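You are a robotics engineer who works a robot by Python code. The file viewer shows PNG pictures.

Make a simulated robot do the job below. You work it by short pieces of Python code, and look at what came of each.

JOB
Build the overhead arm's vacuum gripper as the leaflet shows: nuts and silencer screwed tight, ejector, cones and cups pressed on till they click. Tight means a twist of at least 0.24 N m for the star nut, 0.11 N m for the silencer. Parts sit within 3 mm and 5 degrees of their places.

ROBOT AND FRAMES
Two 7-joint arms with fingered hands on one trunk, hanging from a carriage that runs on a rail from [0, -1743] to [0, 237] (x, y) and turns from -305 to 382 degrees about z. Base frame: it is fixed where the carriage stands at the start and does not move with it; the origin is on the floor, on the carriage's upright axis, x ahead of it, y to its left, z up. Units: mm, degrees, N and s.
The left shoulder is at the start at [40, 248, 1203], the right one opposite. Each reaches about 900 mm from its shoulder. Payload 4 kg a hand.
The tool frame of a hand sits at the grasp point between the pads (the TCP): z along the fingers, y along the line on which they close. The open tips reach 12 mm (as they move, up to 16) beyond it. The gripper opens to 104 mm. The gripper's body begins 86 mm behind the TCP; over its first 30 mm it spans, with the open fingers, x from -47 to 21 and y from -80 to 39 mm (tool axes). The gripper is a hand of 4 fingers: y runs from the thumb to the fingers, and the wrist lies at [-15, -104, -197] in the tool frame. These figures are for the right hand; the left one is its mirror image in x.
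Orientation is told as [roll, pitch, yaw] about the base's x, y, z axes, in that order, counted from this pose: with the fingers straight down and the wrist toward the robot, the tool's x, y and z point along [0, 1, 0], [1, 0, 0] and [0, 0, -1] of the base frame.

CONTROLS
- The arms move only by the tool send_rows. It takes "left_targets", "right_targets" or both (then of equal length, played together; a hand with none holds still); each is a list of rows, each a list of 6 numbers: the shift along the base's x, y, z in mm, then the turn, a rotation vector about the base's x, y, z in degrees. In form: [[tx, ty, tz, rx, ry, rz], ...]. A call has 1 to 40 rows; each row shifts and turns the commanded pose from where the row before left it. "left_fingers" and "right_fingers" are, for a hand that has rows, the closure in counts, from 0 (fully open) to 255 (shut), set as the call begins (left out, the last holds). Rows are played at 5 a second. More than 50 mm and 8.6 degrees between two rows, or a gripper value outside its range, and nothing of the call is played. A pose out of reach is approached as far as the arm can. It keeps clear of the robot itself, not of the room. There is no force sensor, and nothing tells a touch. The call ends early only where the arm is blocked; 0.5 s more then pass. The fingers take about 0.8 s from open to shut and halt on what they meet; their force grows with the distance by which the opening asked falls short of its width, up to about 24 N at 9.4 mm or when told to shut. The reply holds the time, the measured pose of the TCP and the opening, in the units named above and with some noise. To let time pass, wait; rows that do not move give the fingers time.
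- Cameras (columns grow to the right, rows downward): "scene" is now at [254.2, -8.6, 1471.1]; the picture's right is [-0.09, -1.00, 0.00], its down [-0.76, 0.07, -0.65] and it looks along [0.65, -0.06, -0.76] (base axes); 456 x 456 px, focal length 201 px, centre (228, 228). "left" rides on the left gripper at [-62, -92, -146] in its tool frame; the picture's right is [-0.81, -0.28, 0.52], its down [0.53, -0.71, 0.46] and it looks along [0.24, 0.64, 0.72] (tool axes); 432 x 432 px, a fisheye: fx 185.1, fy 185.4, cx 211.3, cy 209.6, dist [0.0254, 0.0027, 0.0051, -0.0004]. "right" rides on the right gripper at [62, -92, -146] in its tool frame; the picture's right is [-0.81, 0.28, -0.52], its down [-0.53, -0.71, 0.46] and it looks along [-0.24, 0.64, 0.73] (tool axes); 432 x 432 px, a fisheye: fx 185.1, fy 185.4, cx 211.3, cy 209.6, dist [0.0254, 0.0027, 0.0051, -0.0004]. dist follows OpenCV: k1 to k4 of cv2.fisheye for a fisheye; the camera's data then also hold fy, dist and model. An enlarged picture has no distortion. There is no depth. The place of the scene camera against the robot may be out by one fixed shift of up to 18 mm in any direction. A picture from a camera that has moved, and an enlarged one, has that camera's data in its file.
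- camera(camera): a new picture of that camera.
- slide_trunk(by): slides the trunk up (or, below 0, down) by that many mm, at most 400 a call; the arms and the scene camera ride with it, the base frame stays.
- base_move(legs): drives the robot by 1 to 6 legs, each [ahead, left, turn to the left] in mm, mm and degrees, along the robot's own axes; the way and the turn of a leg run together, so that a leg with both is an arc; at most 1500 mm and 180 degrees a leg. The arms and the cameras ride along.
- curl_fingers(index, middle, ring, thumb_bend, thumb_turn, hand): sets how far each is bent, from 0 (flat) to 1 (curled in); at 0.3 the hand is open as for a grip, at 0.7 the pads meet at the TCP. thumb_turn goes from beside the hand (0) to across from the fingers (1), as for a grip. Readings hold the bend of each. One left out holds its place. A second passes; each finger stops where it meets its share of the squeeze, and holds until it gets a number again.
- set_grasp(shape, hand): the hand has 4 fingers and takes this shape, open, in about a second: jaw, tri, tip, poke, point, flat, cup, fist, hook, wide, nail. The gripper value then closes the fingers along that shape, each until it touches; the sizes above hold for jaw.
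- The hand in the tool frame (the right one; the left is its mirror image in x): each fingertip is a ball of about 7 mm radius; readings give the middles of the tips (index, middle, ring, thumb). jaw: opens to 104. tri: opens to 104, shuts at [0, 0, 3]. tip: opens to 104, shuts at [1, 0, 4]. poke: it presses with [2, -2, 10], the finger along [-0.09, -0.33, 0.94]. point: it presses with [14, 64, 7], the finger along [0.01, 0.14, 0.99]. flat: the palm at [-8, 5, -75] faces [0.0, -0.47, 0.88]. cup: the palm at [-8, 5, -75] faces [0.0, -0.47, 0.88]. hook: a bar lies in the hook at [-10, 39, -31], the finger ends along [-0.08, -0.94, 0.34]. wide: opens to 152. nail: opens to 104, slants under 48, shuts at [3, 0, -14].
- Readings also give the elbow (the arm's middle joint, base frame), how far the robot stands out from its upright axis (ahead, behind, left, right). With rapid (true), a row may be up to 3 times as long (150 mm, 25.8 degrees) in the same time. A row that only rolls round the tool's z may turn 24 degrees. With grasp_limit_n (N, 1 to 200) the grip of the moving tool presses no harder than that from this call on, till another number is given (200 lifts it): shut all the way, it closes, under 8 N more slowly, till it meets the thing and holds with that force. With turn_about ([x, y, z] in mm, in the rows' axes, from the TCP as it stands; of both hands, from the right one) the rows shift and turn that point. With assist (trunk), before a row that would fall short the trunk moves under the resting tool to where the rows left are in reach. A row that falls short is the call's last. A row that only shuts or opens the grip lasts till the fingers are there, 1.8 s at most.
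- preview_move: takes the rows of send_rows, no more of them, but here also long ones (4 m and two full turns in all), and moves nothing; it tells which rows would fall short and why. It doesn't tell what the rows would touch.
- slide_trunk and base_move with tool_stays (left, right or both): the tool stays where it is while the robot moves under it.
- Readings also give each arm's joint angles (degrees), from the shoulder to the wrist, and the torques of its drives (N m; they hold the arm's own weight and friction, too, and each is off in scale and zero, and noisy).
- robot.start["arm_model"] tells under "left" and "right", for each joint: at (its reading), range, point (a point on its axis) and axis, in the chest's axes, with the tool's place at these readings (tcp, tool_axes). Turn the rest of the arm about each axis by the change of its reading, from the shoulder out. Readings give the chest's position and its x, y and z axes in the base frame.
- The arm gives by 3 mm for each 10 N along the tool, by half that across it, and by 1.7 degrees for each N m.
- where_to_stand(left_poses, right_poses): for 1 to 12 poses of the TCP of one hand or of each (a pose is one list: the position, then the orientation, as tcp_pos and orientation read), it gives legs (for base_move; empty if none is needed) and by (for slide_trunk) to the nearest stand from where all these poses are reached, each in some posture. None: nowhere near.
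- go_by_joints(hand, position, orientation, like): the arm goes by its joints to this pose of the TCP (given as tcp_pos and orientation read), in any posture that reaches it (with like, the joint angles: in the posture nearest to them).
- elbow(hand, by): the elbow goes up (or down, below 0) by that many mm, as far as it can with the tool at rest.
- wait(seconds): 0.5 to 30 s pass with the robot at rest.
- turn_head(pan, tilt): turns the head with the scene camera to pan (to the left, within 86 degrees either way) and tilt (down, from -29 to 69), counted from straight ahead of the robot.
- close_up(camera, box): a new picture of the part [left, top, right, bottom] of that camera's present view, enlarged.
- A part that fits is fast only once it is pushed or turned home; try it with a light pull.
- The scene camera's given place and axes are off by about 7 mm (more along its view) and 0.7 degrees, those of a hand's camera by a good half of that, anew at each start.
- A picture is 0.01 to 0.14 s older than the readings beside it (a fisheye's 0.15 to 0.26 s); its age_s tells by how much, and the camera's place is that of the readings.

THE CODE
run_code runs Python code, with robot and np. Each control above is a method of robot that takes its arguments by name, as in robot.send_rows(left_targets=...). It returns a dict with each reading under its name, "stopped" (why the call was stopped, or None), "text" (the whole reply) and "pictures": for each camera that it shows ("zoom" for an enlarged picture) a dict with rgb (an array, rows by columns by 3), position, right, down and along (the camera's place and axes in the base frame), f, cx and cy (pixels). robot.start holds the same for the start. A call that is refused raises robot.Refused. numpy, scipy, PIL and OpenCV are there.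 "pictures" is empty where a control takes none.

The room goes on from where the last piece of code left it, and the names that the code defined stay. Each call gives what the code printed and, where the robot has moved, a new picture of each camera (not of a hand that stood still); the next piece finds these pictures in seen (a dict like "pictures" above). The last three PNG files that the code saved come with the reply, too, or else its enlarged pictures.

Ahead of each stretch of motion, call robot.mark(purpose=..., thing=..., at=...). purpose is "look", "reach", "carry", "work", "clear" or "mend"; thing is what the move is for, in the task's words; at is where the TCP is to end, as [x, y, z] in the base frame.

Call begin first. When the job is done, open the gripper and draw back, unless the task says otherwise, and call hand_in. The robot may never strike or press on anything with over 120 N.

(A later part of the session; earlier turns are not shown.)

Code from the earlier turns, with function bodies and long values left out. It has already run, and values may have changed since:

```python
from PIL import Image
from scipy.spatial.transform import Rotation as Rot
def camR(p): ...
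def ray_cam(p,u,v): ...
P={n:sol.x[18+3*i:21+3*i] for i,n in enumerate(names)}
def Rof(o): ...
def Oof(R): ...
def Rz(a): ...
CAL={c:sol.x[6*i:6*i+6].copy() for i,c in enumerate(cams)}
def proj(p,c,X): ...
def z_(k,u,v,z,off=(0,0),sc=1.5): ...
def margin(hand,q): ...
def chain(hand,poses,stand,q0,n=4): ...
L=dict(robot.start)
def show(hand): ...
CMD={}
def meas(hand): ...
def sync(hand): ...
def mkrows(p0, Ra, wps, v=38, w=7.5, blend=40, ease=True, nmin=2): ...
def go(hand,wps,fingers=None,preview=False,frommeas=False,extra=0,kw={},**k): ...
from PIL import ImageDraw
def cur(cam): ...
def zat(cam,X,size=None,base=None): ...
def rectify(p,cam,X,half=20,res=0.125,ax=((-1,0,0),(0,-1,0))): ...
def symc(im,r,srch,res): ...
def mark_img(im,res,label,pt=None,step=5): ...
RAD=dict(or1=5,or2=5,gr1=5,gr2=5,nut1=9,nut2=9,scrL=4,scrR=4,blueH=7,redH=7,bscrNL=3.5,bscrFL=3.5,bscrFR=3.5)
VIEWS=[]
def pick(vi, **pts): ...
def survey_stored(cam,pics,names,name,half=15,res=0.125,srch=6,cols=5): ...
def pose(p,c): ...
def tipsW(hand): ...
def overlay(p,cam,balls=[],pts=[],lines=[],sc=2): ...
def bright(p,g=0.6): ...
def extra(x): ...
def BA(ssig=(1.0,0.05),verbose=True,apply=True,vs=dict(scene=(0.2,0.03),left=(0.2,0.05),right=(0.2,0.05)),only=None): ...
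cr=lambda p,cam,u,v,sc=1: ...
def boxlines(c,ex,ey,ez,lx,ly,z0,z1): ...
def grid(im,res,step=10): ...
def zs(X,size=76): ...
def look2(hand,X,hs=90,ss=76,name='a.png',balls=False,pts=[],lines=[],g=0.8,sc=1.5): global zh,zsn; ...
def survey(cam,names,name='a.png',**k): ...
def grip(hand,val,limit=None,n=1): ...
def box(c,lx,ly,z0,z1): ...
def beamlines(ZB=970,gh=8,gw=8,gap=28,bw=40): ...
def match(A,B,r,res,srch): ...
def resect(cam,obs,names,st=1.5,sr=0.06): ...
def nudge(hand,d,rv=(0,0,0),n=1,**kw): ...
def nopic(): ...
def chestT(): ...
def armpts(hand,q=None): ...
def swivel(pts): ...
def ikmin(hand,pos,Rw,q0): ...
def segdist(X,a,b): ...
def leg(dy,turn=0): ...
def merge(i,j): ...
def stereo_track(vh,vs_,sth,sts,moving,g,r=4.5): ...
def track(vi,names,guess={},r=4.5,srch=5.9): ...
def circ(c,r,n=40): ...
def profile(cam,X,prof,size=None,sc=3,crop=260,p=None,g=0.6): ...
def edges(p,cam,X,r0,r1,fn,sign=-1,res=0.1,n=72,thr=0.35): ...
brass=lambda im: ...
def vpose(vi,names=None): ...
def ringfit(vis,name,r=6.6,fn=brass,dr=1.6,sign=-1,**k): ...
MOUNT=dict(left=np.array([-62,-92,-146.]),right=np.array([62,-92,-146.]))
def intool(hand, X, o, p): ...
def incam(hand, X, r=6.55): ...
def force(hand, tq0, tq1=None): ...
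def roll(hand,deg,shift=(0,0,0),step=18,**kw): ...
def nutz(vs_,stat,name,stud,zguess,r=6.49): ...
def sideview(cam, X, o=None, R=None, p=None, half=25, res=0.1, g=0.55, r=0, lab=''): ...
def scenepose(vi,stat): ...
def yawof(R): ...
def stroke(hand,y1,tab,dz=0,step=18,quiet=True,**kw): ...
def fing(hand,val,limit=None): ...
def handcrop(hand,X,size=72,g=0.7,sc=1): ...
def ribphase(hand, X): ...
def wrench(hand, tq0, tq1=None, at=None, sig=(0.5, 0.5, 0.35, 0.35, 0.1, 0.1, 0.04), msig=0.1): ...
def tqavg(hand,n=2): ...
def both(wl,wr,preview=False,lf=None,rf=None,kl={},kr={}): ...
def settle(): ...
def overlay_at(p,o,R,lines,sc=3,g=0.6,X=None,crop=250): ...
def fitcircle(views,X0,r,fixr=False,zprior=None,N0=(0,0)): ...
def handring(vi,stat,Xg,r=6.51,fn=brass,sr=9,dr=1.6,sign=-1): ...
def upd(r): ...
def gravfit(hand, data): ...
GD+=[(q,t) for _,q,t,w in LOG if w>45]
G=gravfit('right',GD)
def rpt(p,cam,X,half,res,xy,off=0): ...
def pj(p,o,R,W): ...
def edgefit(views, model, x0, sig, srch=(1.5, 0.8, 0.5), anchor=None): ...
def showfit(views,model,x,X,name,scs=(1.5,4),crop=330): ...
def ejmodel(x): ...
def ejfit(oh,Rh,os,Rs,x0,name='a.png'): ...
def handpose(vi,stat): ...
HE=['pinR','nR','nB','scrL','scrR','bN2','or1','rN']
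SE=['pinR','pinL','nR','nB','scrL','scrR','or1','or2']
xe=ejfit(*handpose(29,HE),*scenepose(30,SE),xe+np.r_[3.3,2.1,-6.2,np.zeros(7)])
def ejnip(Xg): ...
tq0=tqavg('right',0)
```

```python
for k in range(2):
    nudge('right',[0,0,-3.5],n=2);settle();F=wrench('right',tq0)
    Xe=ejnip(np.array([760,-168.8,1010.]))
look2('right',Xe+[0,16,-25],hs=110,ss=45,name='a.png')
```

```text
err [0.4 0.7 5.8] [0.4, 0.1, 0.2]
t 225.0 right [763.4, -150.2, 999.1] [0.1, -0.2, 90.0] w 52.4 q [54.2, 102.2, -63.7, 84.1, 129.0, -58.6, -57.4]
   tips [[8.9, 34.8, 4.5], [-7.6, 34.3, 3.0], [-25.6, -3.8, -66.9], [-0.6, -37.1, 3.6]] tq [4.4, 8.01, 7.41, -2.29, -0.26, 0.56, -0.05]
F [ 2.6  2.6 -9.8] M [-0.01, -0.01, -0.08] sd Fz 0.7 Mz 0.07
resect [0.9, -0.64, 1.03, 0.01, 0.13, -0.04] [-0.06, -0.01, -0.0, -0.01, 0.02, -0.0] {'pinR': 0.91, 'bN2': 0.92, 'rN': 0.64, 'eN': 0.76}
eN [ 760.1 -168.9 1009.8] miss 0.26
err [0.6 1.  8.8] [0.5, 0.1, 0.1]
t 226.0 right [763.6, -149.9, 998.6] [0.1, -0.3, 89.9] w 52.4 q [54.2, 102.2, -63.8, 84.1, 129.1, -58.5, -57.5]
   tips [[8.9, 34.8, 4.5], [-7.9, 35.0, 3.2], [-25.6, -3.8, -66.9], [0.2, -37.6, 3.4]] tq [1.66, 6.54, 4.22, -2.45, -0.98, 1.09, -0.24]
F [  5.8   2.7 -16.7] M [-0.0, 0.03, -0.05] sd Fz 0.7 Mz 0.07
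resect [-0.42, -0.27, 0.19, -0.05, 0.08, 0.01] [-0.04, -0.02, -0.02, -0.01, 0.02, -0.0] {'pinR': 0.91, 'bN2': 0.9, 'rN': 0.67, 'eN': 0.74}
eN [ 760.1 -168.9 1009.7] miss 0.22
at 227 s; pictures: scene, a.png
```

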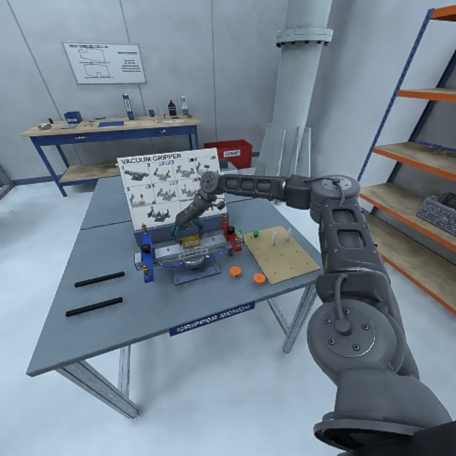

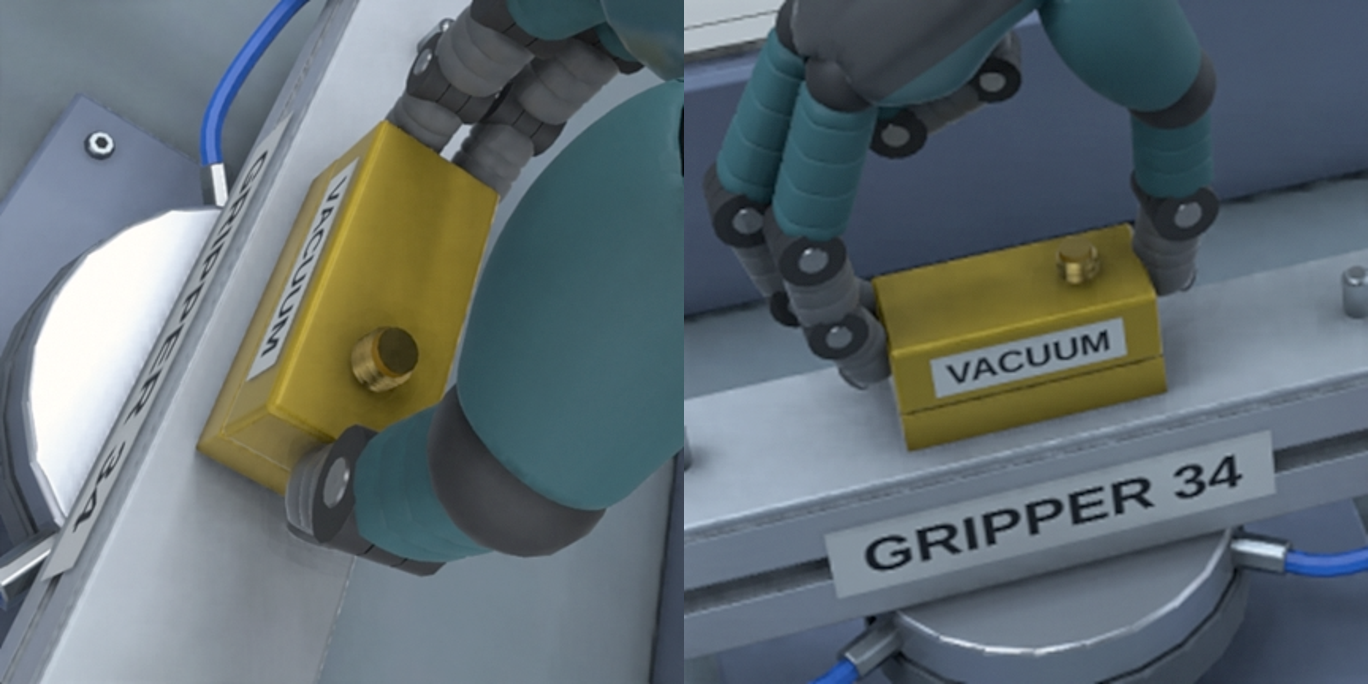

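```python
nudge('right',[0,0,11],n=3);settle();F=wrench('right',tq0)
Xe=ejnip(np.array([760,-168.8,1010.]));nopic()
```

```text
err [-0.5  0.4 -0.7] [0.0, 0.2, -0.0]
t 227.3 right [762.5, -150.5, 1000.1] [0.2, 0.2, 89.8] w 52.4 q [54.2, 102.0, -63.3, 83.9, 128.5, -59.1, -57.0]
   tips [[8.9, 34.8, 4.5], [-9.2, 35.0, 3.0], [-25.6, -3.8, -66.9], [0.2, -37.6, 3.4]] tq [8.51, 10.48, 11.77, -2.03, 0.9, 0.58, 0.08]
F [0.6 2.3 2.6] M [0.01, -0.0, 0.08] sd Fz 0.7 Mz 0.07
resect [0.51, -0.81, -0.0, 0.03, 0.07, 0.01] [-0.05, -0.01, -0.03, -0.01, 0.02, -0.0] {'pinR': 0.92, 'bN2': 0.91, 'rN': 0.66, 'eN': 0.81}
eN [ 760.1 -169.  1009.9] miss 0.24
at 228 s; pictures: scene, z.png
```

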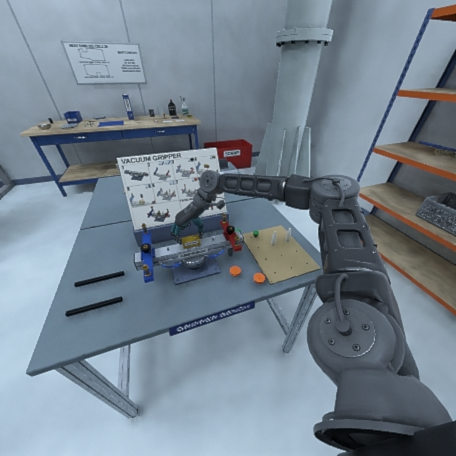

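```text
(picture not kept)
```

```python
def toolplane(p,cam,pt,Rt,origin,a_down,a_right,half=100,res=0.3,lab='',step=20):
    X=pt+Rt@np.array(origin,float);im=rectify(bright(p,0.65),cam,X,half,res,ax=(Rt@np.array(a_down,float),Rt@np.array(a_right,float)))
    I=Image.fromarray(im);d=ImageDraw.Draw(I);c=(im.shape[0]-1)/2;o=np.array(origin,float)
    od,orr=o@a_down,o@a_right
    for i in range(-300,301,step):
        for j in range(-300,301,step):
            y=c+(i-od)/res;x=c+(j-orr)/res
            if 0<x<2*c and 0<y<2*c:
                d.ellipse([x-1.5,y-1.5,x+1.5,y+1.5],fill=(255,0,255) if i==0 or j==0 else (255,255,0))
        y=c+(i-od)/res;x=c+(i-orr)/res
        if 0<y<2*c:d.text((2,y-5),str(i),fill=(255,0,0))
        if 0<x<2*c:d.text((x-5,2),str(i),fill=(255,0,0))
    d.text((30,20),lab,fill=(255,0,0));return np.array(I)
pt,Rt=meas('right');z=zs(pt+Rt@[0,-50,-110],130)
A=toolplane(z,'scene',pt,Rt,[12,-50,-110],[0,0,1],[0,-1,0],half=150,res=0.42,lab='right = -y, plane x=12')
p25=VIEWS[25]['pics']['nC'][0]
B=toolplane(p25,'scene',np.array([759.1,-307.5,1020.5]),Rof([0,0,134.9]),[0,-48,-60],[0,0,1],[1,0,0],half=100,res=0.28,lab='right=+x, plane y=-48',step=10)
n=min(A.shape[0],B.shape[0]);Image.fromarray(np.hstack([A[:n,:n],B[:n,:n]])).save('a.png')
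print(Rof([0,0,134.9]).T@(np.array([759.1,-307.5,1020.5])-pose(p25,'scene')[0]),Rt.T@(pt-pose(z,'scene')[0]))
p12=VIEWS[11]['pics']['bH2'][0]
print([ (i,v['cam'],v['t']) for i,v in enumerate(VIEWS) if v['cam']=='scene'])
```

```text
[-229.  -573.7  463.3] [-573.7  -47.4  483. ]
[(0, 'scene', 6.9), (3, 'scene', 0), (9, 'scene', 16.3), (11, 'scene', 18.3), (16, 'scene', 40.1), (20, 'scene', 54.6), (22, 'scene', 128.0), (25, 'scene', 135.9), (28, 'scene', 208.4), (30, 'scene', 220.2)]
at 228 s; pictures: a.png
```

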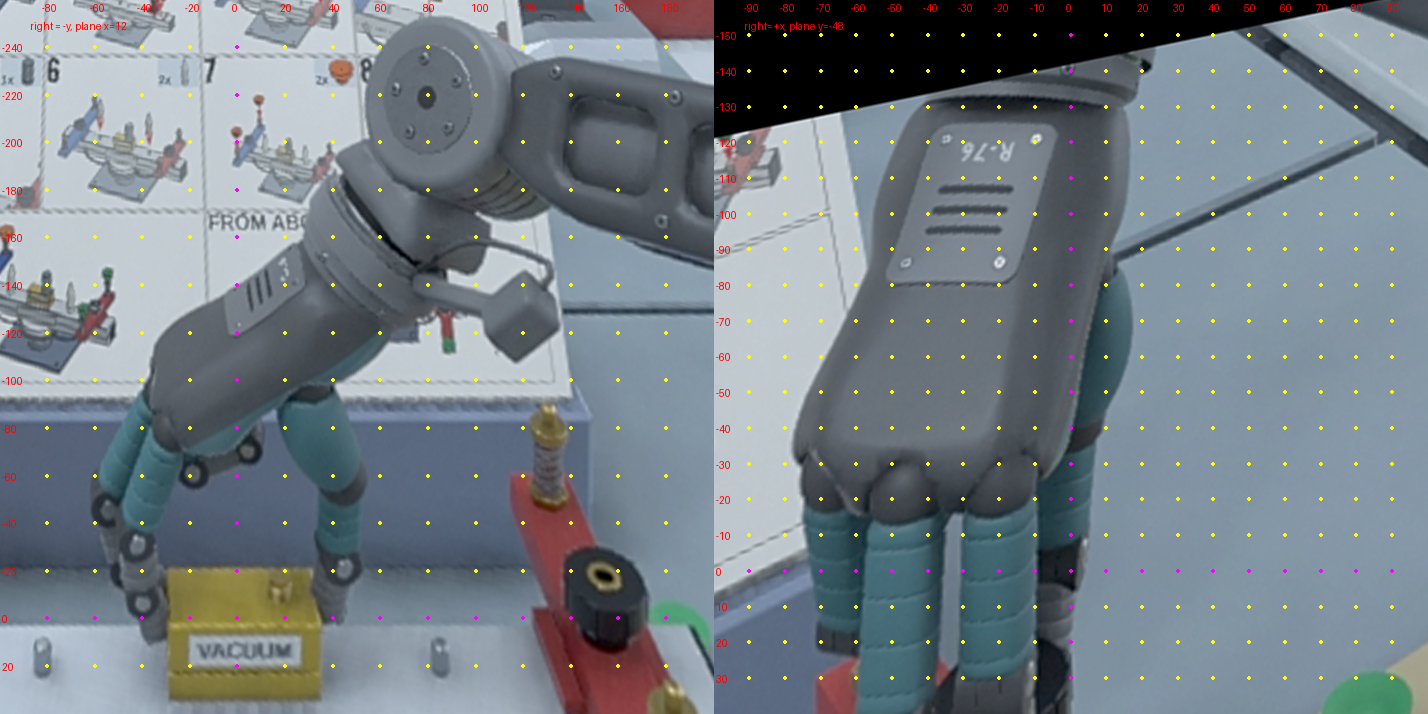

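```python
def handcaps(w):
    # w: half distance between the fingertips' middles
    k=(w-20)/16
    C=[]
    for x in(-31,-13,4): C.append(('palm',(x,22,-85),(x*0.9-1,-45,-133),15.5))
    C+=[('thenar',(6,-24,-84),(4,-31-3*k,-66),15.5),('thenar2',(4,-31-3*k,-66),(0,-38-7*k,-45),11.5),('thumb',(0,-38-7*k,-45),(0,-w-12+3*k,-12),9.5),('thumbtip',(0,-w-12+3*k,-12),(0,-w-2,5),8.5)]
    for nm,x0,x1 in(('index',8,9),('middle',-13,-9)):
        C+=[(nm,(x0,29,-78),(x0+1,38+6*k,-36),9.5),(nm,(x0+1,38+6*k,-36),(x1,w+8-2*k,-8),8.5),(nm+'tip',(x1,w+8-2*k,-8),(x1,w,3.5),7.5)]
    C+=[('ring',(-35,27,-76),(-32,20,-34),9),('ring',(-32,20,-34),(-27,-5,-42),8),('ring',(-27,-5,-42),(-25,-6,-58),7.5)]
    for a in np.linspace(0,2*np.pi,10,endpoint=False):
        d=np.array([np.cos(a),0.8*np.sin(a),-0.6*np.sin(a)])*27
        C.append(('flange',np.array([-15,-57,-134])+d,np.array([-15,-72,-154])+d,10))
    C+=[('cam',(62,-94,-150),(66,-102,-160),16),('camarm',(20,-72,-150),(62,-94,-155),8)]
    return C
def capsW(pt,Rt,w,q=None):
    C=[(n,pt+Rt@np.array(a,float),pt+Rt@np.array(b,float),r) for n,a,b,r in handcaps(w)]
    if q is not None:
        pts,axs=armpts('right',q);W=pt+Rt@[-15,-104,-197]
        C+=[('wrist',W-axs[5]*18,W+axs[5]*18,38),('fore',W,pts[3],36)]
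    return C
def drawcaps(p,cam,C,sc=2):
    balls=[]
    for n,a,b,r in C:
        if n=='fore':continue
        balls+=[(a,r),(b,r)] if n!='flange' else [(a,r)]
    return overlay(bright(p,0.7),cam,balls,sc=sc)
A=drawcaps(z,'scene',capsW(pt,Rt,36,L['right_joint angles']),1.55)
B=drawcaps(p25,'scene',capsW(np.array([759.1,-307.5,1020.5]),Rof([0,0,134.9]),20),1.55)
Image.fromarray(np.hstack([A,B])).save('a.png')
```

```text
at 228 s; pictures: a.png
```

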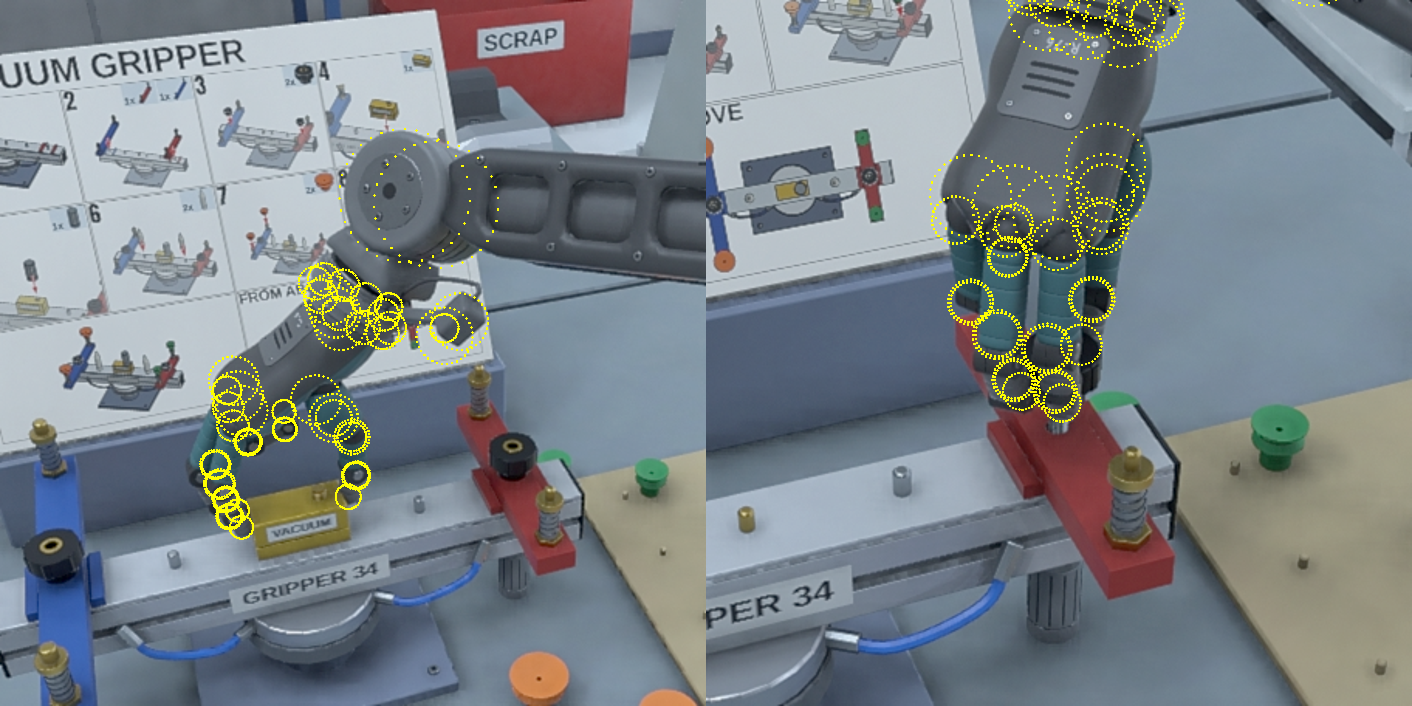

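```python
def sd_box(Q,lo,hi):
    lo=np.array(lo,float);hi=np.array(hi,float);d=np.maximum(lo-Q,Q-hi)
    return np.linalg.norm(np.maximum(d,0),axis=1)+np.minimum(d.max(1),0)
def sd_cyl(Q,c,r,z0,z1):
    d=np.c_[np.linalg.norm(Q[:,:2]-np.array(c[:2]),axis=1)-r,np.maximum(z0-Q[:,2],Q[:,2]-z1)]
    return np.linalg.norm(np.maximum(d,0),axis=1)+np.minimum(d.max(1),0)
def sd_cone(Q,c,z0):
    return np.minimum(np.minimum(sd_cyl(Q,c,9,z0,z0+55),sd_cyl(Q,c,6.5,z0,z0+65)),sd_cyl(Q,c,4.5,z0,z0+75))
OB=dict(table=lambda Q:sd_box(Q,[545,-690,800],[1500,345,849.5]),board=lambda Q:sd_box(Q,[572,-636,849],[882,-401,858]),
 beam=lambda Q:sd_box(Q,[738,-356,925],[782,50,969.5]),redbar=lambda Q:sd_box(Q,[670,-331,969],[851,-284,985.5]),bluebar=lambda Q:sd_box(Q,[635,-21,969],[886,26,985.5]),
 plate=lambda Q:sd_box(Q,[692,-243,849],[828,-62,866]),stand=lambda Q:sd_box(Q,[955,-376,849],[1150,68,940]),
 hose=lambda Q:sd_box(Q,[722,-295,912],[738,-15,950]),
 ej=lambda Q:sd_box(Q,[745,-185,969],[775,-121,1001]),nutR=lambda Q:sd_cyl(Q,[760,-307.8],18,985,1010.5),nutB=lambda Q:sd_cyl(Q,[760,2.1],18,985,1010.5),
 cone1=lambda Q:sd_cone(Q,P['cone1'],857.5),cone2=lambda Q:sd_cone(Q,P['cone2'],857.5),
 or1=lambda Q:sd_cyl(Q,P['or1'],22,849,876),or2=lambda Q:sd_cyl(Q,P['or2'],22,849,876),gr1=lambda Q:sd_cyl(Q,P['gr1'],15,849,876),gr2=lambda Q:sd_cyl(Q,P['gr2'],15,849,884))
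for n in('rN','rF','bN2','bF2'): OB[n]=(lambda n:lambda Q:np.minimum(sd_cyl(Q,P[n],8.5,985,1022),sd_cyl(Q,P[n],4.5,985,1031)))(n)
PEGS=[(x,y) for x in (614,660,707,765,840) for y in (-436,-485,-518,-592)]
OB['pegs']=lambda Q:np.min([sd_cyl(Q,c,2.5,857,866) for c in PEGS],0)
def clear(C,skip=(),top=3):
    Q=[];r=[];nm=[]
    for n,a,b,rr in C:
        k=max(2,int(np.linalg.norm(b-a)/8)+1);Q+=list(np.linspace(a,b,k));r+=[rr]*k;nm+=[n]*k
    Q=np.array(Q);r=np.array(r);out=[]
    for k,f in OB.items():
        if k in skip: continue
        d=f(Q)-r;i=d.argmin();out.append((round(float(d[i]),1),k,nm[i]))
    return sorted(out)[:top]
def sideR(phi,eps):
    zt=-np.array([np.cos(np.radians(eps))*np.cos(np.radians(phi)),np.cos(np.radians(eps))*np.sin(np.radians(phi)),np.sin(np.radians(eps))])
    yt=np.array([-np.sin(np.radians(phi)),np.cos(np.radians(phi)),0]);return np.c_[np.cross(yt,zt),yt,zt]
def wristonly(C,pt,Rt): W=pt+Rt@[-15,-104,-197];return C+[('wrist',W,W,52)]
for phi in (-80,-90,-100,-110):
  for eps,zg in ((20,879),(23,879),(26,879),(29,877)):
    Rs_=sideR(phi,eps);pg=np.array([776.5,-316,zg])-Rs_[:,2]*3.5
    hd=-np.r_[Rs_[:2,2],0];hd/=np.linalg.norm(hd)
    cs=[clear(wristonly(capsW(pg+hd*a+[0,0,b],Rs_,28.5),pg+hd*a+[0,0,b],Rs_),top=2) for a,b in ((0,0),(25,12),(48,27),(56,60))]
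    print(phi,eps,zg,cs[0],[c[0] for c in cs[1:]])
nopic()
```

```text
-80 20 879 [(0.5, 'cone1', 'wrist'), (3.3, 'table', 'ring')] [(-9.1, 'cone1', 'flange'), (-11.8, 'cone1', 'flange'), (5.5, 'cone1', 'flange')]
-80 23 879 [(2.7, 'cone1', 'wrist'), (5.7, 'table', 'ring')] [(-5.1, 'cone1', 'flange'), (-12.4, 'cone1', 'flange'), (10.6, 'beam', 'thumbtip')]
-80 26 879 [(6.0, 'cone1', 'wrist'), (8.2, 'table', 'ring')] [(-0.5, 'cone1', 'flange'), (-5.2, 'cone1', 'flange'), (10.6, 'beam', 'thumbtip')]
-80 29 877 [(8.7, 'table', 'ring'), (9.9, 'cone1', 'wrist')] [(1.6, 'cone1', 'flange'), (-0.9, 'cone1', 'flange'), (10.7, 'beam', 'thumbtip')]
-90 20 879 [(3.3, 'table', 'ring'), (5.5, 'board', 'ring')] [(9.9, 'board', 'ring'), (8.7, 'cone1', 'palm'), (6.1, 'beam', 'thumbtip')]
-90 23 879 [(5.7, 'table', 'ring'), (9.2, 'board', 'ring')] [(12.5, 'board', 'ring'), (11.2, 'cone1', 'palm'), (6.1, 'beam', 'thumbtip')]
-90 26 879 [(8.2, 'table', 'ring'), (8.4, 'beam', 'thenar')] [(14.8, 'beam', 'thumb'), (12.3, 'beam', 'thumbtip'), (6.2, 'beam', 'thumbtip')]
-90 29 877 [(6.2, 'beam', 'thenar'), (8.7, 'table', 'ring')] [(14.8, 'beam', 'thumb'), (14.1, 'beam', 'thumbtip'), (6.2, 'beam', 'thumbtip')]
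-100 20 879 [(3.3, 'table', 'ring'), (4.4, 'board', 'ring')] [(9.3, 'board', 'ring'), (10.5, 'beam', 'thumbtip'), (0.0, 'beam', 'thumbtip')]
-100 23 879 [(5.7, 'table', 'ring'), (6.8, 'beam', 'thenar')] [(12.1, 'board', 'ring'), (10.2, 'beam', 'thumbtip'), (0.1, 'beam', 'thumbtip')]
-100 26 879 [(3.5, 'beam', 'thenar'), (8.2, 'table', 'ring')] [(13.8, 'beam', 'thumb'), (9.8, 'beam', 'thumbtip'), (0.1, 'beam', 'thumbtip')]
-100 29 877 [(1.3, 'beam', 'thenar'), (8.7, 'table', 'ring')] [(14.1, 'beam', 'thumb'), (11.2, 'beam', 'thumbtip'), (0.1, 'beam', 'thumbtip')]
-110 20 879 [(3.3, 'table', 'ring'), (4.2, 'board', 'ring')] [(9.3, 'board', 'ring'), (9.5, 'beam', 'indextip'), (0.4, 'beam', 'thumbtip')]
-110 23 879 [(5.7, 'table', 'ring'), (6.1, 'beam', 'thenar')] [(12.0, 'board', 'ring'), (9.4, 'beam', 'indextip'), (0.4, 'beam', 'thumbtip')]
-110 26 879 [(3.0, 'beam', 'thenar'), (8.2, 'table', 'ring')] [(13.9, 'board', 'ring'), (9.3, 'beam', 'indextip'), (0.4, 'beam', 'thumbtip')]
-110 29 877 [(1.4, 'beam', 'thenar'), (8.7, 'table', 'ring')] [(14.1, 'board', 'ring'), (10.6, 'beam', 'indextip'), (0.4, 'beam', 'thumbtip')]
at 228 s; pictures: z.png
```

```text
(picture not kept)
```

```python
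RS=sideR(-90,25.5);PS=np.array([776.5,-316,879])-RS[:,2]*3.5;print(PS,Oof(RS))
def silcaps(d): c=np.array([776.5,-316,0])+d;return [('sil',c+[x,y,853],c+[x,y,892.5],3.5) for x,y in 9*np.array([(np.cos(a),np.sin(a)) for a in np.arange(8)*np.pi/4])]
def pathclear(offs,hold):
    out=[]
    for a,b in zip(offs[:-1],offs[1:]):
        m=[]
        for t in np.linspace(0.1,1,6):
            d=np.array(a)+(np.array(b)-np.array(a))*t
            C=wristonly(capsW(PS+d,RS,20 if hold else 28.5),PS+d,RS)
            if hold:m.append(clear(silcaps(d),skip=('table',),top=1)[0])
            else:OB['sil']=lambda Q:sd_cyl(Q,[776.5,-316],12.5,849,896.5)
            m.append(clear(C,top=1)[0]);OB.pop('sil',None)
        out.append(min(m))
    return out
IN=[(0,0,0),(0,-25,12),(-8,-52,28),(-15,-64,60),(-20,-70,150)]
print(pathclear(IN,False))
OUT=[(0,0,0),(0,-4,6),(-6,-30,14),(-16,-58,18),(-22,-70,45),(-25,-72,150)]
print(pathclear(OUT,True))
p0,Ra=CMD['right']
wps=[(p0+[0,0,75],Ra),([745,-300,1110],sideR(-130,62)@np.eye(3)),(PS+IN[-1],RS),(PS+IN[-2],RS),(PS+IN[-3],RS),(PS,RS)]
print(Oof(Ra),Oof(sideR(-130,62)))
```

```text
[ 776.5 -319.2  880.5] [64.5  0.   0. ]
[(8.5, 'sil', 'indextip'), (12.2, 'beam', 'indextip'), (8.4, 'beam', 'thumbtip'), (14.5, 'beam', 'indextip')]
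[(8.4, 'table', 'ring'), (9.6, 'beam', 'thenar2'), (9.8, 'cone1', 'palm'), (8.6, 'cone1', 'palm'), (14.1, 'cone1', 'palm')]
[-0.   0.2 89.8] [ 28.   0. -40.]
at 228 s; pictures: none, as the robot has not moved
```

```python
def checkpath(wps,w,held=None,skip=(),start=None,q0=None,verbose=False,**k):
    p,R=start or CMD['right'];rows,end=mkrows(p,R,wps,**k);q=np.array(L['right_joint angles'] if q0 is None else q0);worst=[]
    for i,r in enumerate(rows):
        p=p+r[:3];R=Rot.from_rotvec(np.radians(r[3:])).as_matrix()@R;q=ikmin('right',p,R,q)
        C=capsW(p,R,w,q)+([('held',p+R@np.array(a,float),p+R@np.array(b,float),rr) for a,b,rr in held] if held else [])
        c=clear(C,skip,top=1)[0];worst.append((c[0],i,c[1],c[2]))
    print(len(rows),'rows; least clearances',sorted(worst)[:4],'q end',np.round(q),'margin',round(margin('right',q).min()),'elbow',armpts('right',q)[0][3]);return q,end
p0,Ra=CMD['right']
wps=[(p0+[0,0,70],Ra),([748,-290,1105],[25,0,45]),(PS+[-20,-72,170],[60,0,3]),(PS+IN[-2]+[0,0,10],RS)]
q,end=checkpath(wps,38,blend=[30,50,40])
checkpath([(PS+IN[2],RS),(PS+IN[1],RS),(PS,RS)],28.5,start=end,q0=q,v=10,blend=8)
go('right',wps+[(PS+IN[2],RS),(PS,RS)],preview=True,blend=[30,50,40,5,5]);
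```

```text
20 rows; least clearances [(0.7, 0, 'ej', 'thumbtip'), (19.2, 19, 'beam', 'indextip'), (19.3, 18, 'beam', 'indextip'), (25.3, 1, 'ej', 'thumbtip')] q end [  98.  138. -118.   86.  172.  -36.  -27.] margin -8 elbow [ 333.9 -599.  1160. ]
13 rows; least clearances [(7.1, 3, 'beam', 'thumbtip'), (7.8, 12, 'table', 'ring'), (9.1, 4, 'beam', 'thumbtip'), (9.1, 11, 'table', 'ring')] q end [ 112.  133. -131.   83.  171.  -30.  -33.] margin -7 elbow [ 365.2 -575.1 1110.9]
23 rows: every row is in reach
right fingertips at the last pose, as now bent (base frame): [[811.0, -313.0, 889.0], [811.0, -320.0, 872.0], [772.0, -390.0, 888.0], [738.0, -317.0, 881.0]]
at 228 s; pictures: scene
```

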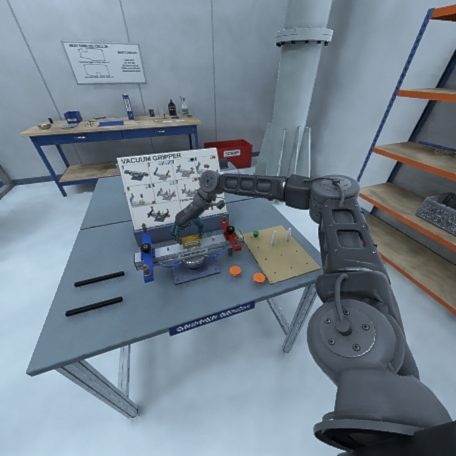

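```python
robot.mark(purpose='clear',thing='ejector',at=[763,-151,1045])
nudge('right',[0,0,-1.5]);fing('right',62)
GD.append((L['right_joint angles'],L['right_joint torques']))
p0,Ra=CMD['right']
go('right',[(p0+[0,0,42],Ra)],v=25,ease=False)
robot.mark(purpose='reach',thing='silencer',at=PS.tolist())
wps=[(p0+[0,-10,80],Ra),([748,-290,1105],[25,0,45]),(PS+[-20,-72,170],[60,0,3]),(PS+IN[-2]+[0,0,15],RS)]
go('right',wps,fingers=155,blend=[30,50,40]);settle()
pt,Rt=meas('right');print(L['right_elbow'],clear(capsW(pt,Rt,28.5,L['right_joint angles']),top=4))
z=zs(pt+Rt@[0,-40,-90],110);Image.fromarray(np.hstack([overlay(bright(z,.7),'scene',sc=1.5),drawcaps(z,'scene',capsW(pt,Rt,28.5,L['right_joint angles']),1.5)])).save('a.png')
```

```text
err [-0.3  0.5  0.8] [0.1, 0.2, -0.0]
t 228.2 right [762.7, -150.4, 1000.1] [0.2, 0.1, 89.8] w 52.2 q [54.2, 102.0, -63.3, 83.8, 128.6, -59.0, -57.1]
   tips [[8.9, 34.8, 4.5], [-8.3, 35.2, 3.8], [-25.6, -3.8, -66.9], [0.2, -37.6, 3.4]] tq [8.75, 10.03, 12.28, -2.4, 0.83, 0.98, -0.06]
fingers 62 err [0.3 0.9 0.9] w 79.4 tq [6.88, 10.13, 9.64, -1.8, 0.47, 0.31, 0.11] tips [[9.2, 46.7, 4.2], [-7.6, 46.7, 4.2], [-0.5, -47.4, 2.3]]
rows 2 err [-0.2  0.4  2.4] [0.3, 0.2, 0.1]
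["right joints allow a turn about the tool's z of: [220.0, -60.0]"]
t 230.3 right [762.8, -150.5, 1043.7] [0.2, -0.1, 89.9] w 79.3 q [55.5, 102.4, -58.2, 83.6, 126.3, -64.4, -53.6]
   tips [[9.2, 46.7, 4.2], [-7.6, 46.7, 4.2], [-24.7, -6.0, -55.3], [-0.5, -47.4, 2.3]] tq [7.28, 9.67, 10.11, -1.61, 0.45, 0.29, 0.13]
rows 19 err [-0.6 -2.8  0.3] [0.1, 0.2, 0.2]
["right joints allow a turn about the tool's z of: [150.0, -90.0]"]
t 235.0 right [760.9, -386.0, 955.8] [64.6, 0.2, 0.2] w 40.7 q [111.6, 143.5, -113.4, 86.3, 144.9, -41.5, -9.2]
   tips [[7.6, 27.6, 3.6], [-7.3, 28.2, 4.1], [-24.4, -7.7, -56.7], [-0.2, -28.6, 3.0]] tq [-5.01, -6.46, 10.02, 1.42, 0.6, -0.01, -0.02]
[312.1, -594.0, 1102.3] [(16.6, 'beam', 'indextip'), (30.2, 'cone1', 'palm'), (40.9, 'redbar', 'indextip'), (55.7, 'nutR', 'indextip')]
at 236 s; pictures: scene, right, a.png
```

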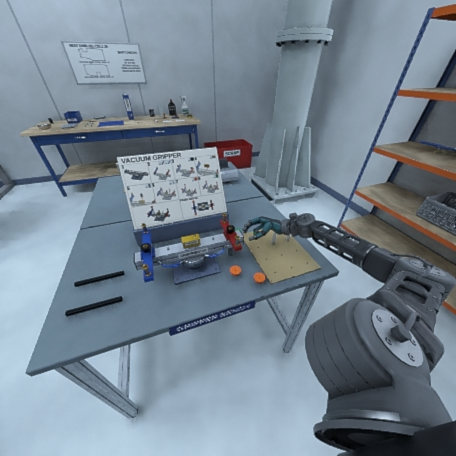

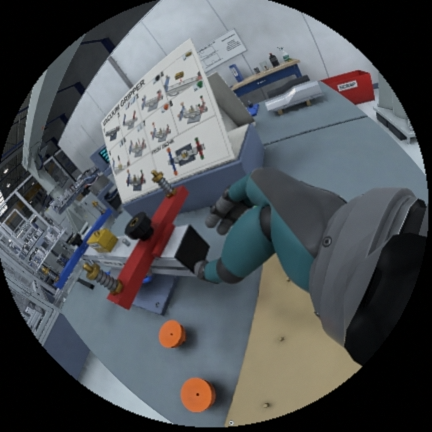

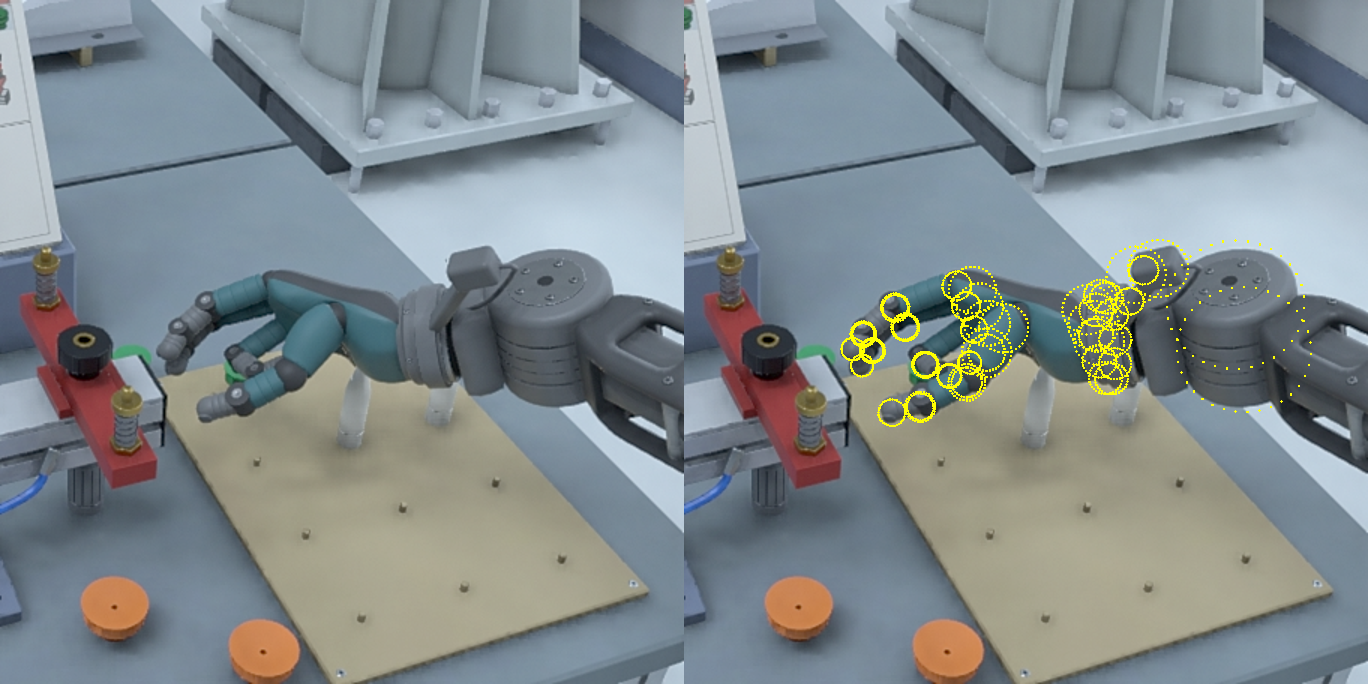

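```python
def autopose(cam,names,srch=7,thr=0.12):
    base=cur(cam);base['chest']=np.array(L['chest axes']).T;obs={}
    for n in names:
        p=zat(cam,P[n],base=base)
        if p is None: continue
        p['chest']=base['chest'];a,b,c=symc(rectify(p,cam,P[n],17),RAD[n],srch,0.125)
        if c<thr and max(abs(a),abs(b))<srch+0.5: obs[n]=(p,*proj(p,cam,P[n]+[-a,-b,0]),(round(-a,1),round(-b,1),round(c,2)))
    o,R,e=resect(cam,obs,list(obs),*((0.4,0.06) if cam=='scene' else (1.5,0.12)))
    miss={n:round(float(np.linalg.norm(np.cross(P[n]-o,R@ray_cam(*obs[n][:3])))),1) for n in obs}
    print('auto',cam,np.round(e,2).tolist(),miss);return o,R,base
def truetcp(hand,o,base):
    return o-camR(base)@CAL[hand][:3]-meas(hand)[1]@MOUNT[hand]
o,R,b=autopose('right',['or1','or2','nR','scrR','scrL','bscrNL']);tt=truetcp('right',o,b);print(tt,CMD['right'][0],tt-CMD['right'][0])
off=(tt-CMD['right'][0]+meas('right')[0]-CMD['right'][0])/2;print('off',off)
go('right',[(PS+[-13,-62,42]-off,RS),(PS+[-8,-50,26]-off,RS)],v=16,blend=10);settle()
o,R,b=autopose('right',['or1','or2','nR','scrR','scrL','bscrNL']);tt=truetcp('right',o,b);print('true offset from grasp',tt-PS)
pt,Rt=meas('right');print(L['right_elbow'],clear(capsW(tt,Rt,28.5,L['right_joint angles']),top=4))
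look2('right',[770,-345,890],hs=130,ss=90,name='a.png')
```

```text
auto right [-0.22, -0.97, -0.61, 0.01, 0.17, -0.1] {'or1': 0.3, 'or2': 0.4, 'nR': 0.3, 'scrR': 0.1, 'bscrNL': 7.9}
[ 761.8 -385.7  955.5] [ 761.5 -383.2  955.5] [ 0.3 -2.5  0. ]
off [-0.1 -2.7  0.2]
rows 6 err [ 2.2 -1.3  3.1] [0.2, 0.0, 0.2]
["right joints allow a turn about the tool's z of: [140.0, -70.0]"]
t 237.0 right [770.8, -367.7, 909.4] [64.7, 0.0, 0.2] w 40.7 q [119.0, 142.2, -120.3, 82.0, 143.6, -40.2, -13.3]
   tips [[7.6, 27.6, 3.6], [-7.3, 28.2, 4.1], [-24.4, -7.7, -56.7], [-0.2, -28.6, 3.0]] tq [-5.16, -9.05, 9.77, 2.57, 0.59, 0.13, 0.1]
auto right [-1.71, -0.93, -0.4, 0.08, 0.03, -0.01] {'or1': 0.1, 'or2': 0.0, 'scrR': 0.1, 'scrL': 0.1}
true offset from grasp [ -6.9 -48.3  28. ]
[330.4, -573.6, 1074.1] [(11.4, 'beam', 'thumbtip'), (16.1, 'cone1', 'palm'), (27.1, 'board', 'ring'), (30.8, 'pegs', 'ring')]
at 238 s; pictures: scene, right, a.png
```

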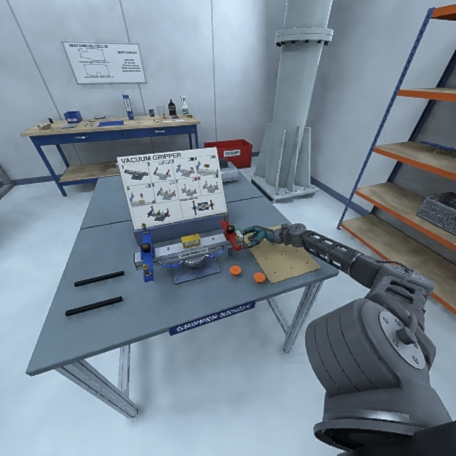

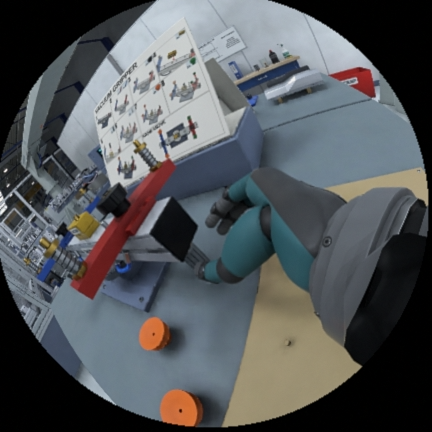

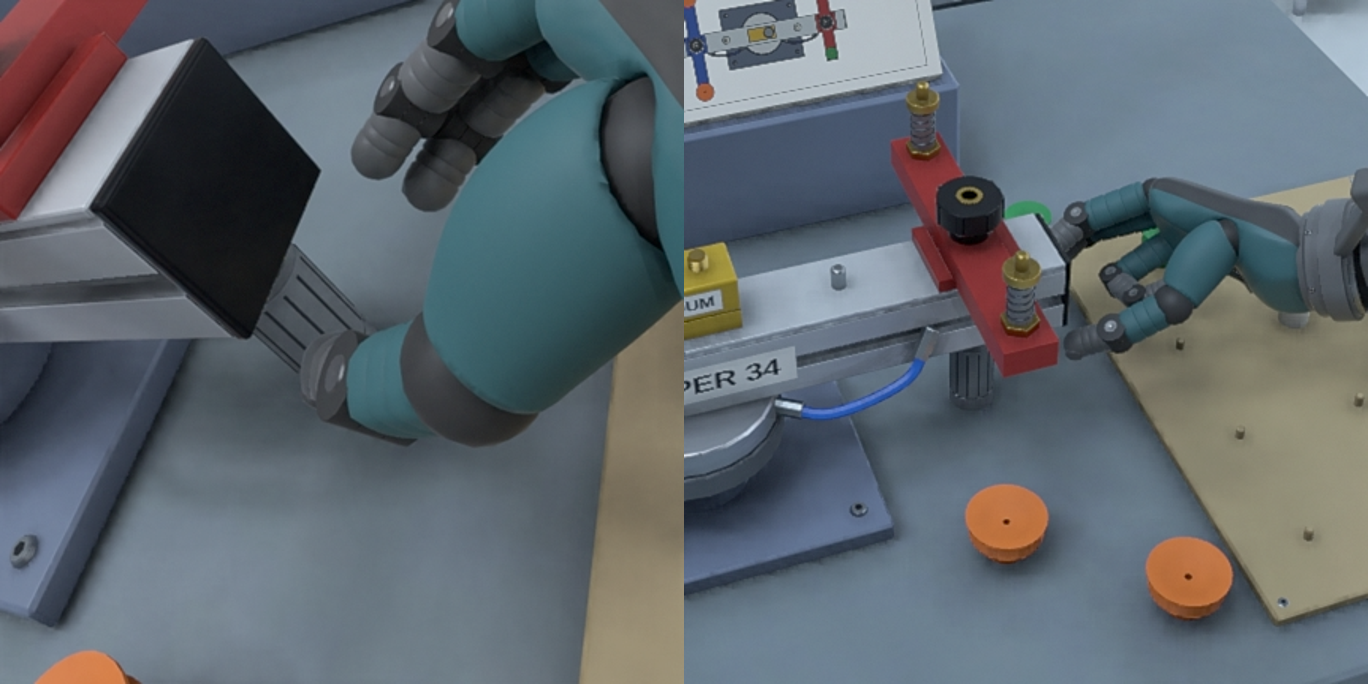

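```python
def silmodel(x):
    c=x[:3];Rm=Rot.from_rotvec(np.radians(np.r_[x[3:5],0])).as_matrix();out={}
    for key,o_ in(('h',OH),('s',OS)):
        ax=Rm[:,2];d=o_-c;d=d-ax*(d@ax);D=np.linalg.norm(d);d/=D;s=np.cross(ax,d);r=x[5];ca=r/D;sa=np.sqrt(1-ca*ca)
        t=np.linspace(12,42,16)[:,None]
        out[key+'L']=c+r*(ca*d+sa*s)+t*ax;out[key+'R']=c+r*(ca*d-sa*s)+t*ax
        th=np.radians(np.linspace(-60,60,16))[:,None];out[key+'B']=c+x[6]*(np.cos(th)*d+np.sin(th)*s)
        th=np.radians(np.linspace(120,240,16))[:,None];out[key+'T']=c+x[7]*(np.cos(th)*d+np.sin(th)*s)+ax*x[8]
    return out
OH,RH=o,R;OS,RS_,_=autopose('scene',['or1','or2','scrR','scrL','nR','nB'])
ls=[circ([776.5,-316,z],12.5,30) for z in(849.5,857,894)]+[np.linspace(a,b,15) for a,b in(((738,-356,925),(782,-356,925)),((738,-356,969.5),(782,-356,969.5)),((738,-356,925),(738,-356,969.5)),((782,-356,925),(782,-356,969.5)))]
Image.fromarray(np.hstack([overlay_at(zat('right',[770,-335,900],100),OH,RH,ls,1.6,X=np.array([770,-335,900]),crop=330),overlay_at(zs([770,-335,900]),OS,RS_,ls,3.5,X=np.array([770,-335,900]),crop=330)])).save('a.png')
```

```text
auto scene [-0.01, -0.04, -0.07, -0.01, 0.02, -0.01] {'or1': 0.0, 'or2': 0.0, 'scrR': 0.0, 'scrL': 0.1, 'nR': 0.0, 'nB': 0.0}
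at 238 s; pictures: a.png
```

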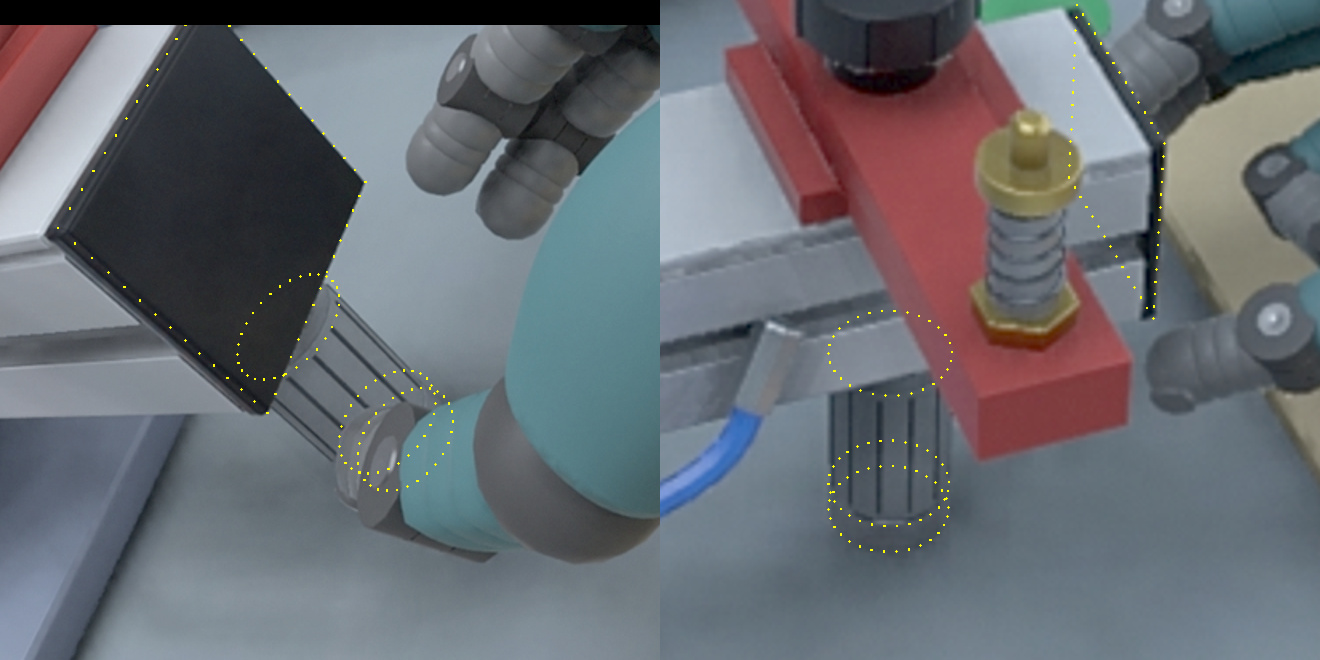

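```python
off=tt-CMD['right'][0];print(off)
go('right',[(PS+[0,-27,12]-off,RS),(PS+[0,0,0.5]-off,RS)],v=12,blend=10);settle()
o,R,b=autopose('right',['or1','or2','scrR','scrL']);tt=truetcp('right',o,b);print('true offset from grasp',tt-PS)
pt,Rt=meas('right');print(clear(capsW(tt,Rt,28.5,L['right_joint angles']),top=4));wrench('right',G(L['right_joint angles']))
look2('right',[772,-325,885],hs=100,ss=70,name='a.png')
```

```text
[ 1.  -1.   2.2]
rows 7 err [ 0.5 -1.8  2.3] [0.2, 0.2, 0.2]
["right joints allow a turn about the tool's z of: [150.0, -70.0]"]
t 239.3 right [776.0, -320.0, 881.1] [64.7, 0.2, 0.2] w 40.7 q [124.0, 140.2, -127.3, 82.5, 142.9, -34.2, -14.5]
   tips [[7.6, 27.6, 3.6], [-7.3, 28.2, 4.1], [-24.4, -7.7, -56.7], [-0.2, -28.6, 3.0]] tq [-3.72, -11.21, 9.53, 2.83, 0.48, 0.15, 0.06]
auto right [-0.63, -0.76, -0.93, -0.02, 0.0, 0.0] {'or1': 0.0, 'scrR': 0.0, 'scrL': 0.0}
true offset from grasp [ 0.1 -1.8  1.7]
[(9.2, 'table', 'ring'), (10.0, 'beam', 'thenar'), (13.3, 'board', 'ring'), (19.0, 'pegs', 'palm')]
F [-24.7   3.   17.3] M [0.46, 0.4, -5.04] sd Fz 0.7 Mz 0.24
at 240 s; pictures: scene, right, a.png
```

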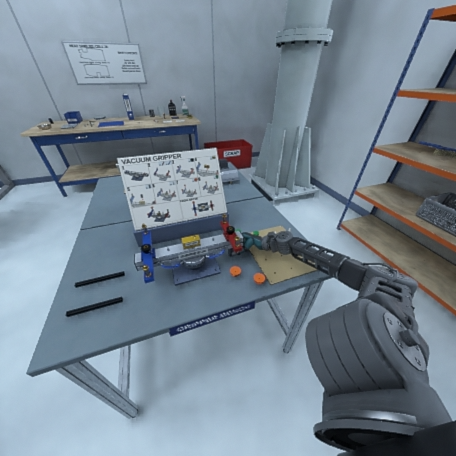

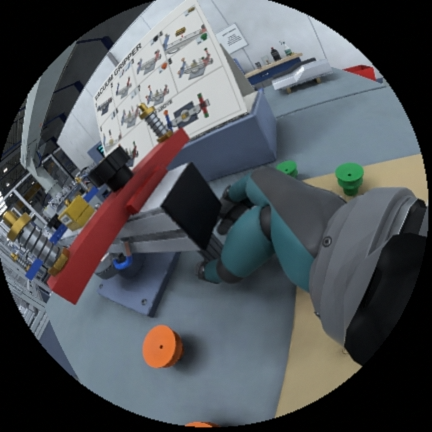

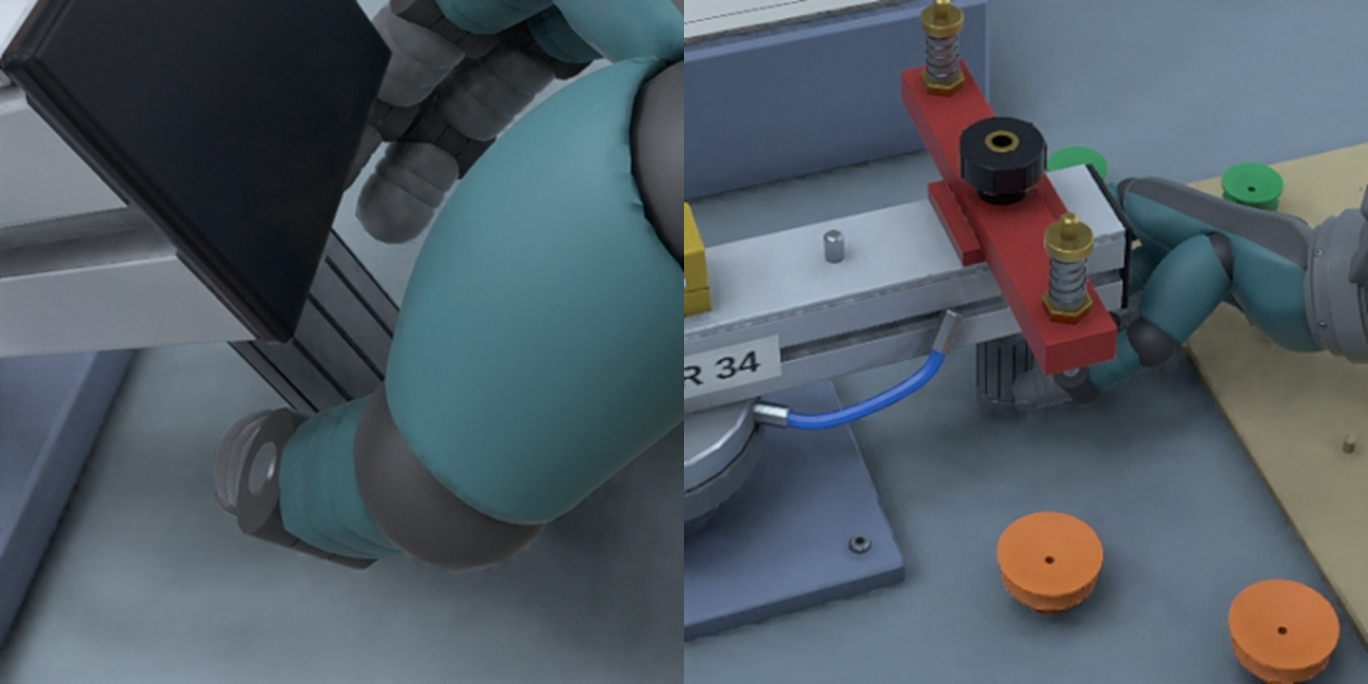

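```python
nudge('right',[0,2.8,-1.0])
fing('right',255,limit=14)
look2('right',[772,-325,885],hs=100,ss=70,name='a.png')
```

```text
err [ 0.1 -2.1  1.8] [0.2, 0.1, 0.2]
t 240.4 right [775.6, -317.5, 879.6] [64.7, 0.1, 0.2] w 40.7 q [124.2, 140.2, -127.7, 82.8, 142.7, -33.8, -14.4]
   tips [[7.6, 27.6, 3.6], [-7.3, 28.2, 4.1], [-24.4, -7.7, -56.7], [-0.2, -28.6, 3.0]] tq [-2.46, -9.93, 9.05, 2.69, 0.5, 0.11, 0.03]
fingers 255 err [-0.1 -2.2  1.8] w 20.8 tq [-2.89, -10.13, 9.16, 2.41, 0.53, 0.02, 0.02] tips [[8.0, 16.0, 3.9], [-8.7, 17.1, 4.1], [0.7, -17.2, 3.4]]
at 242 s; pictures: scene, right, a.png
```

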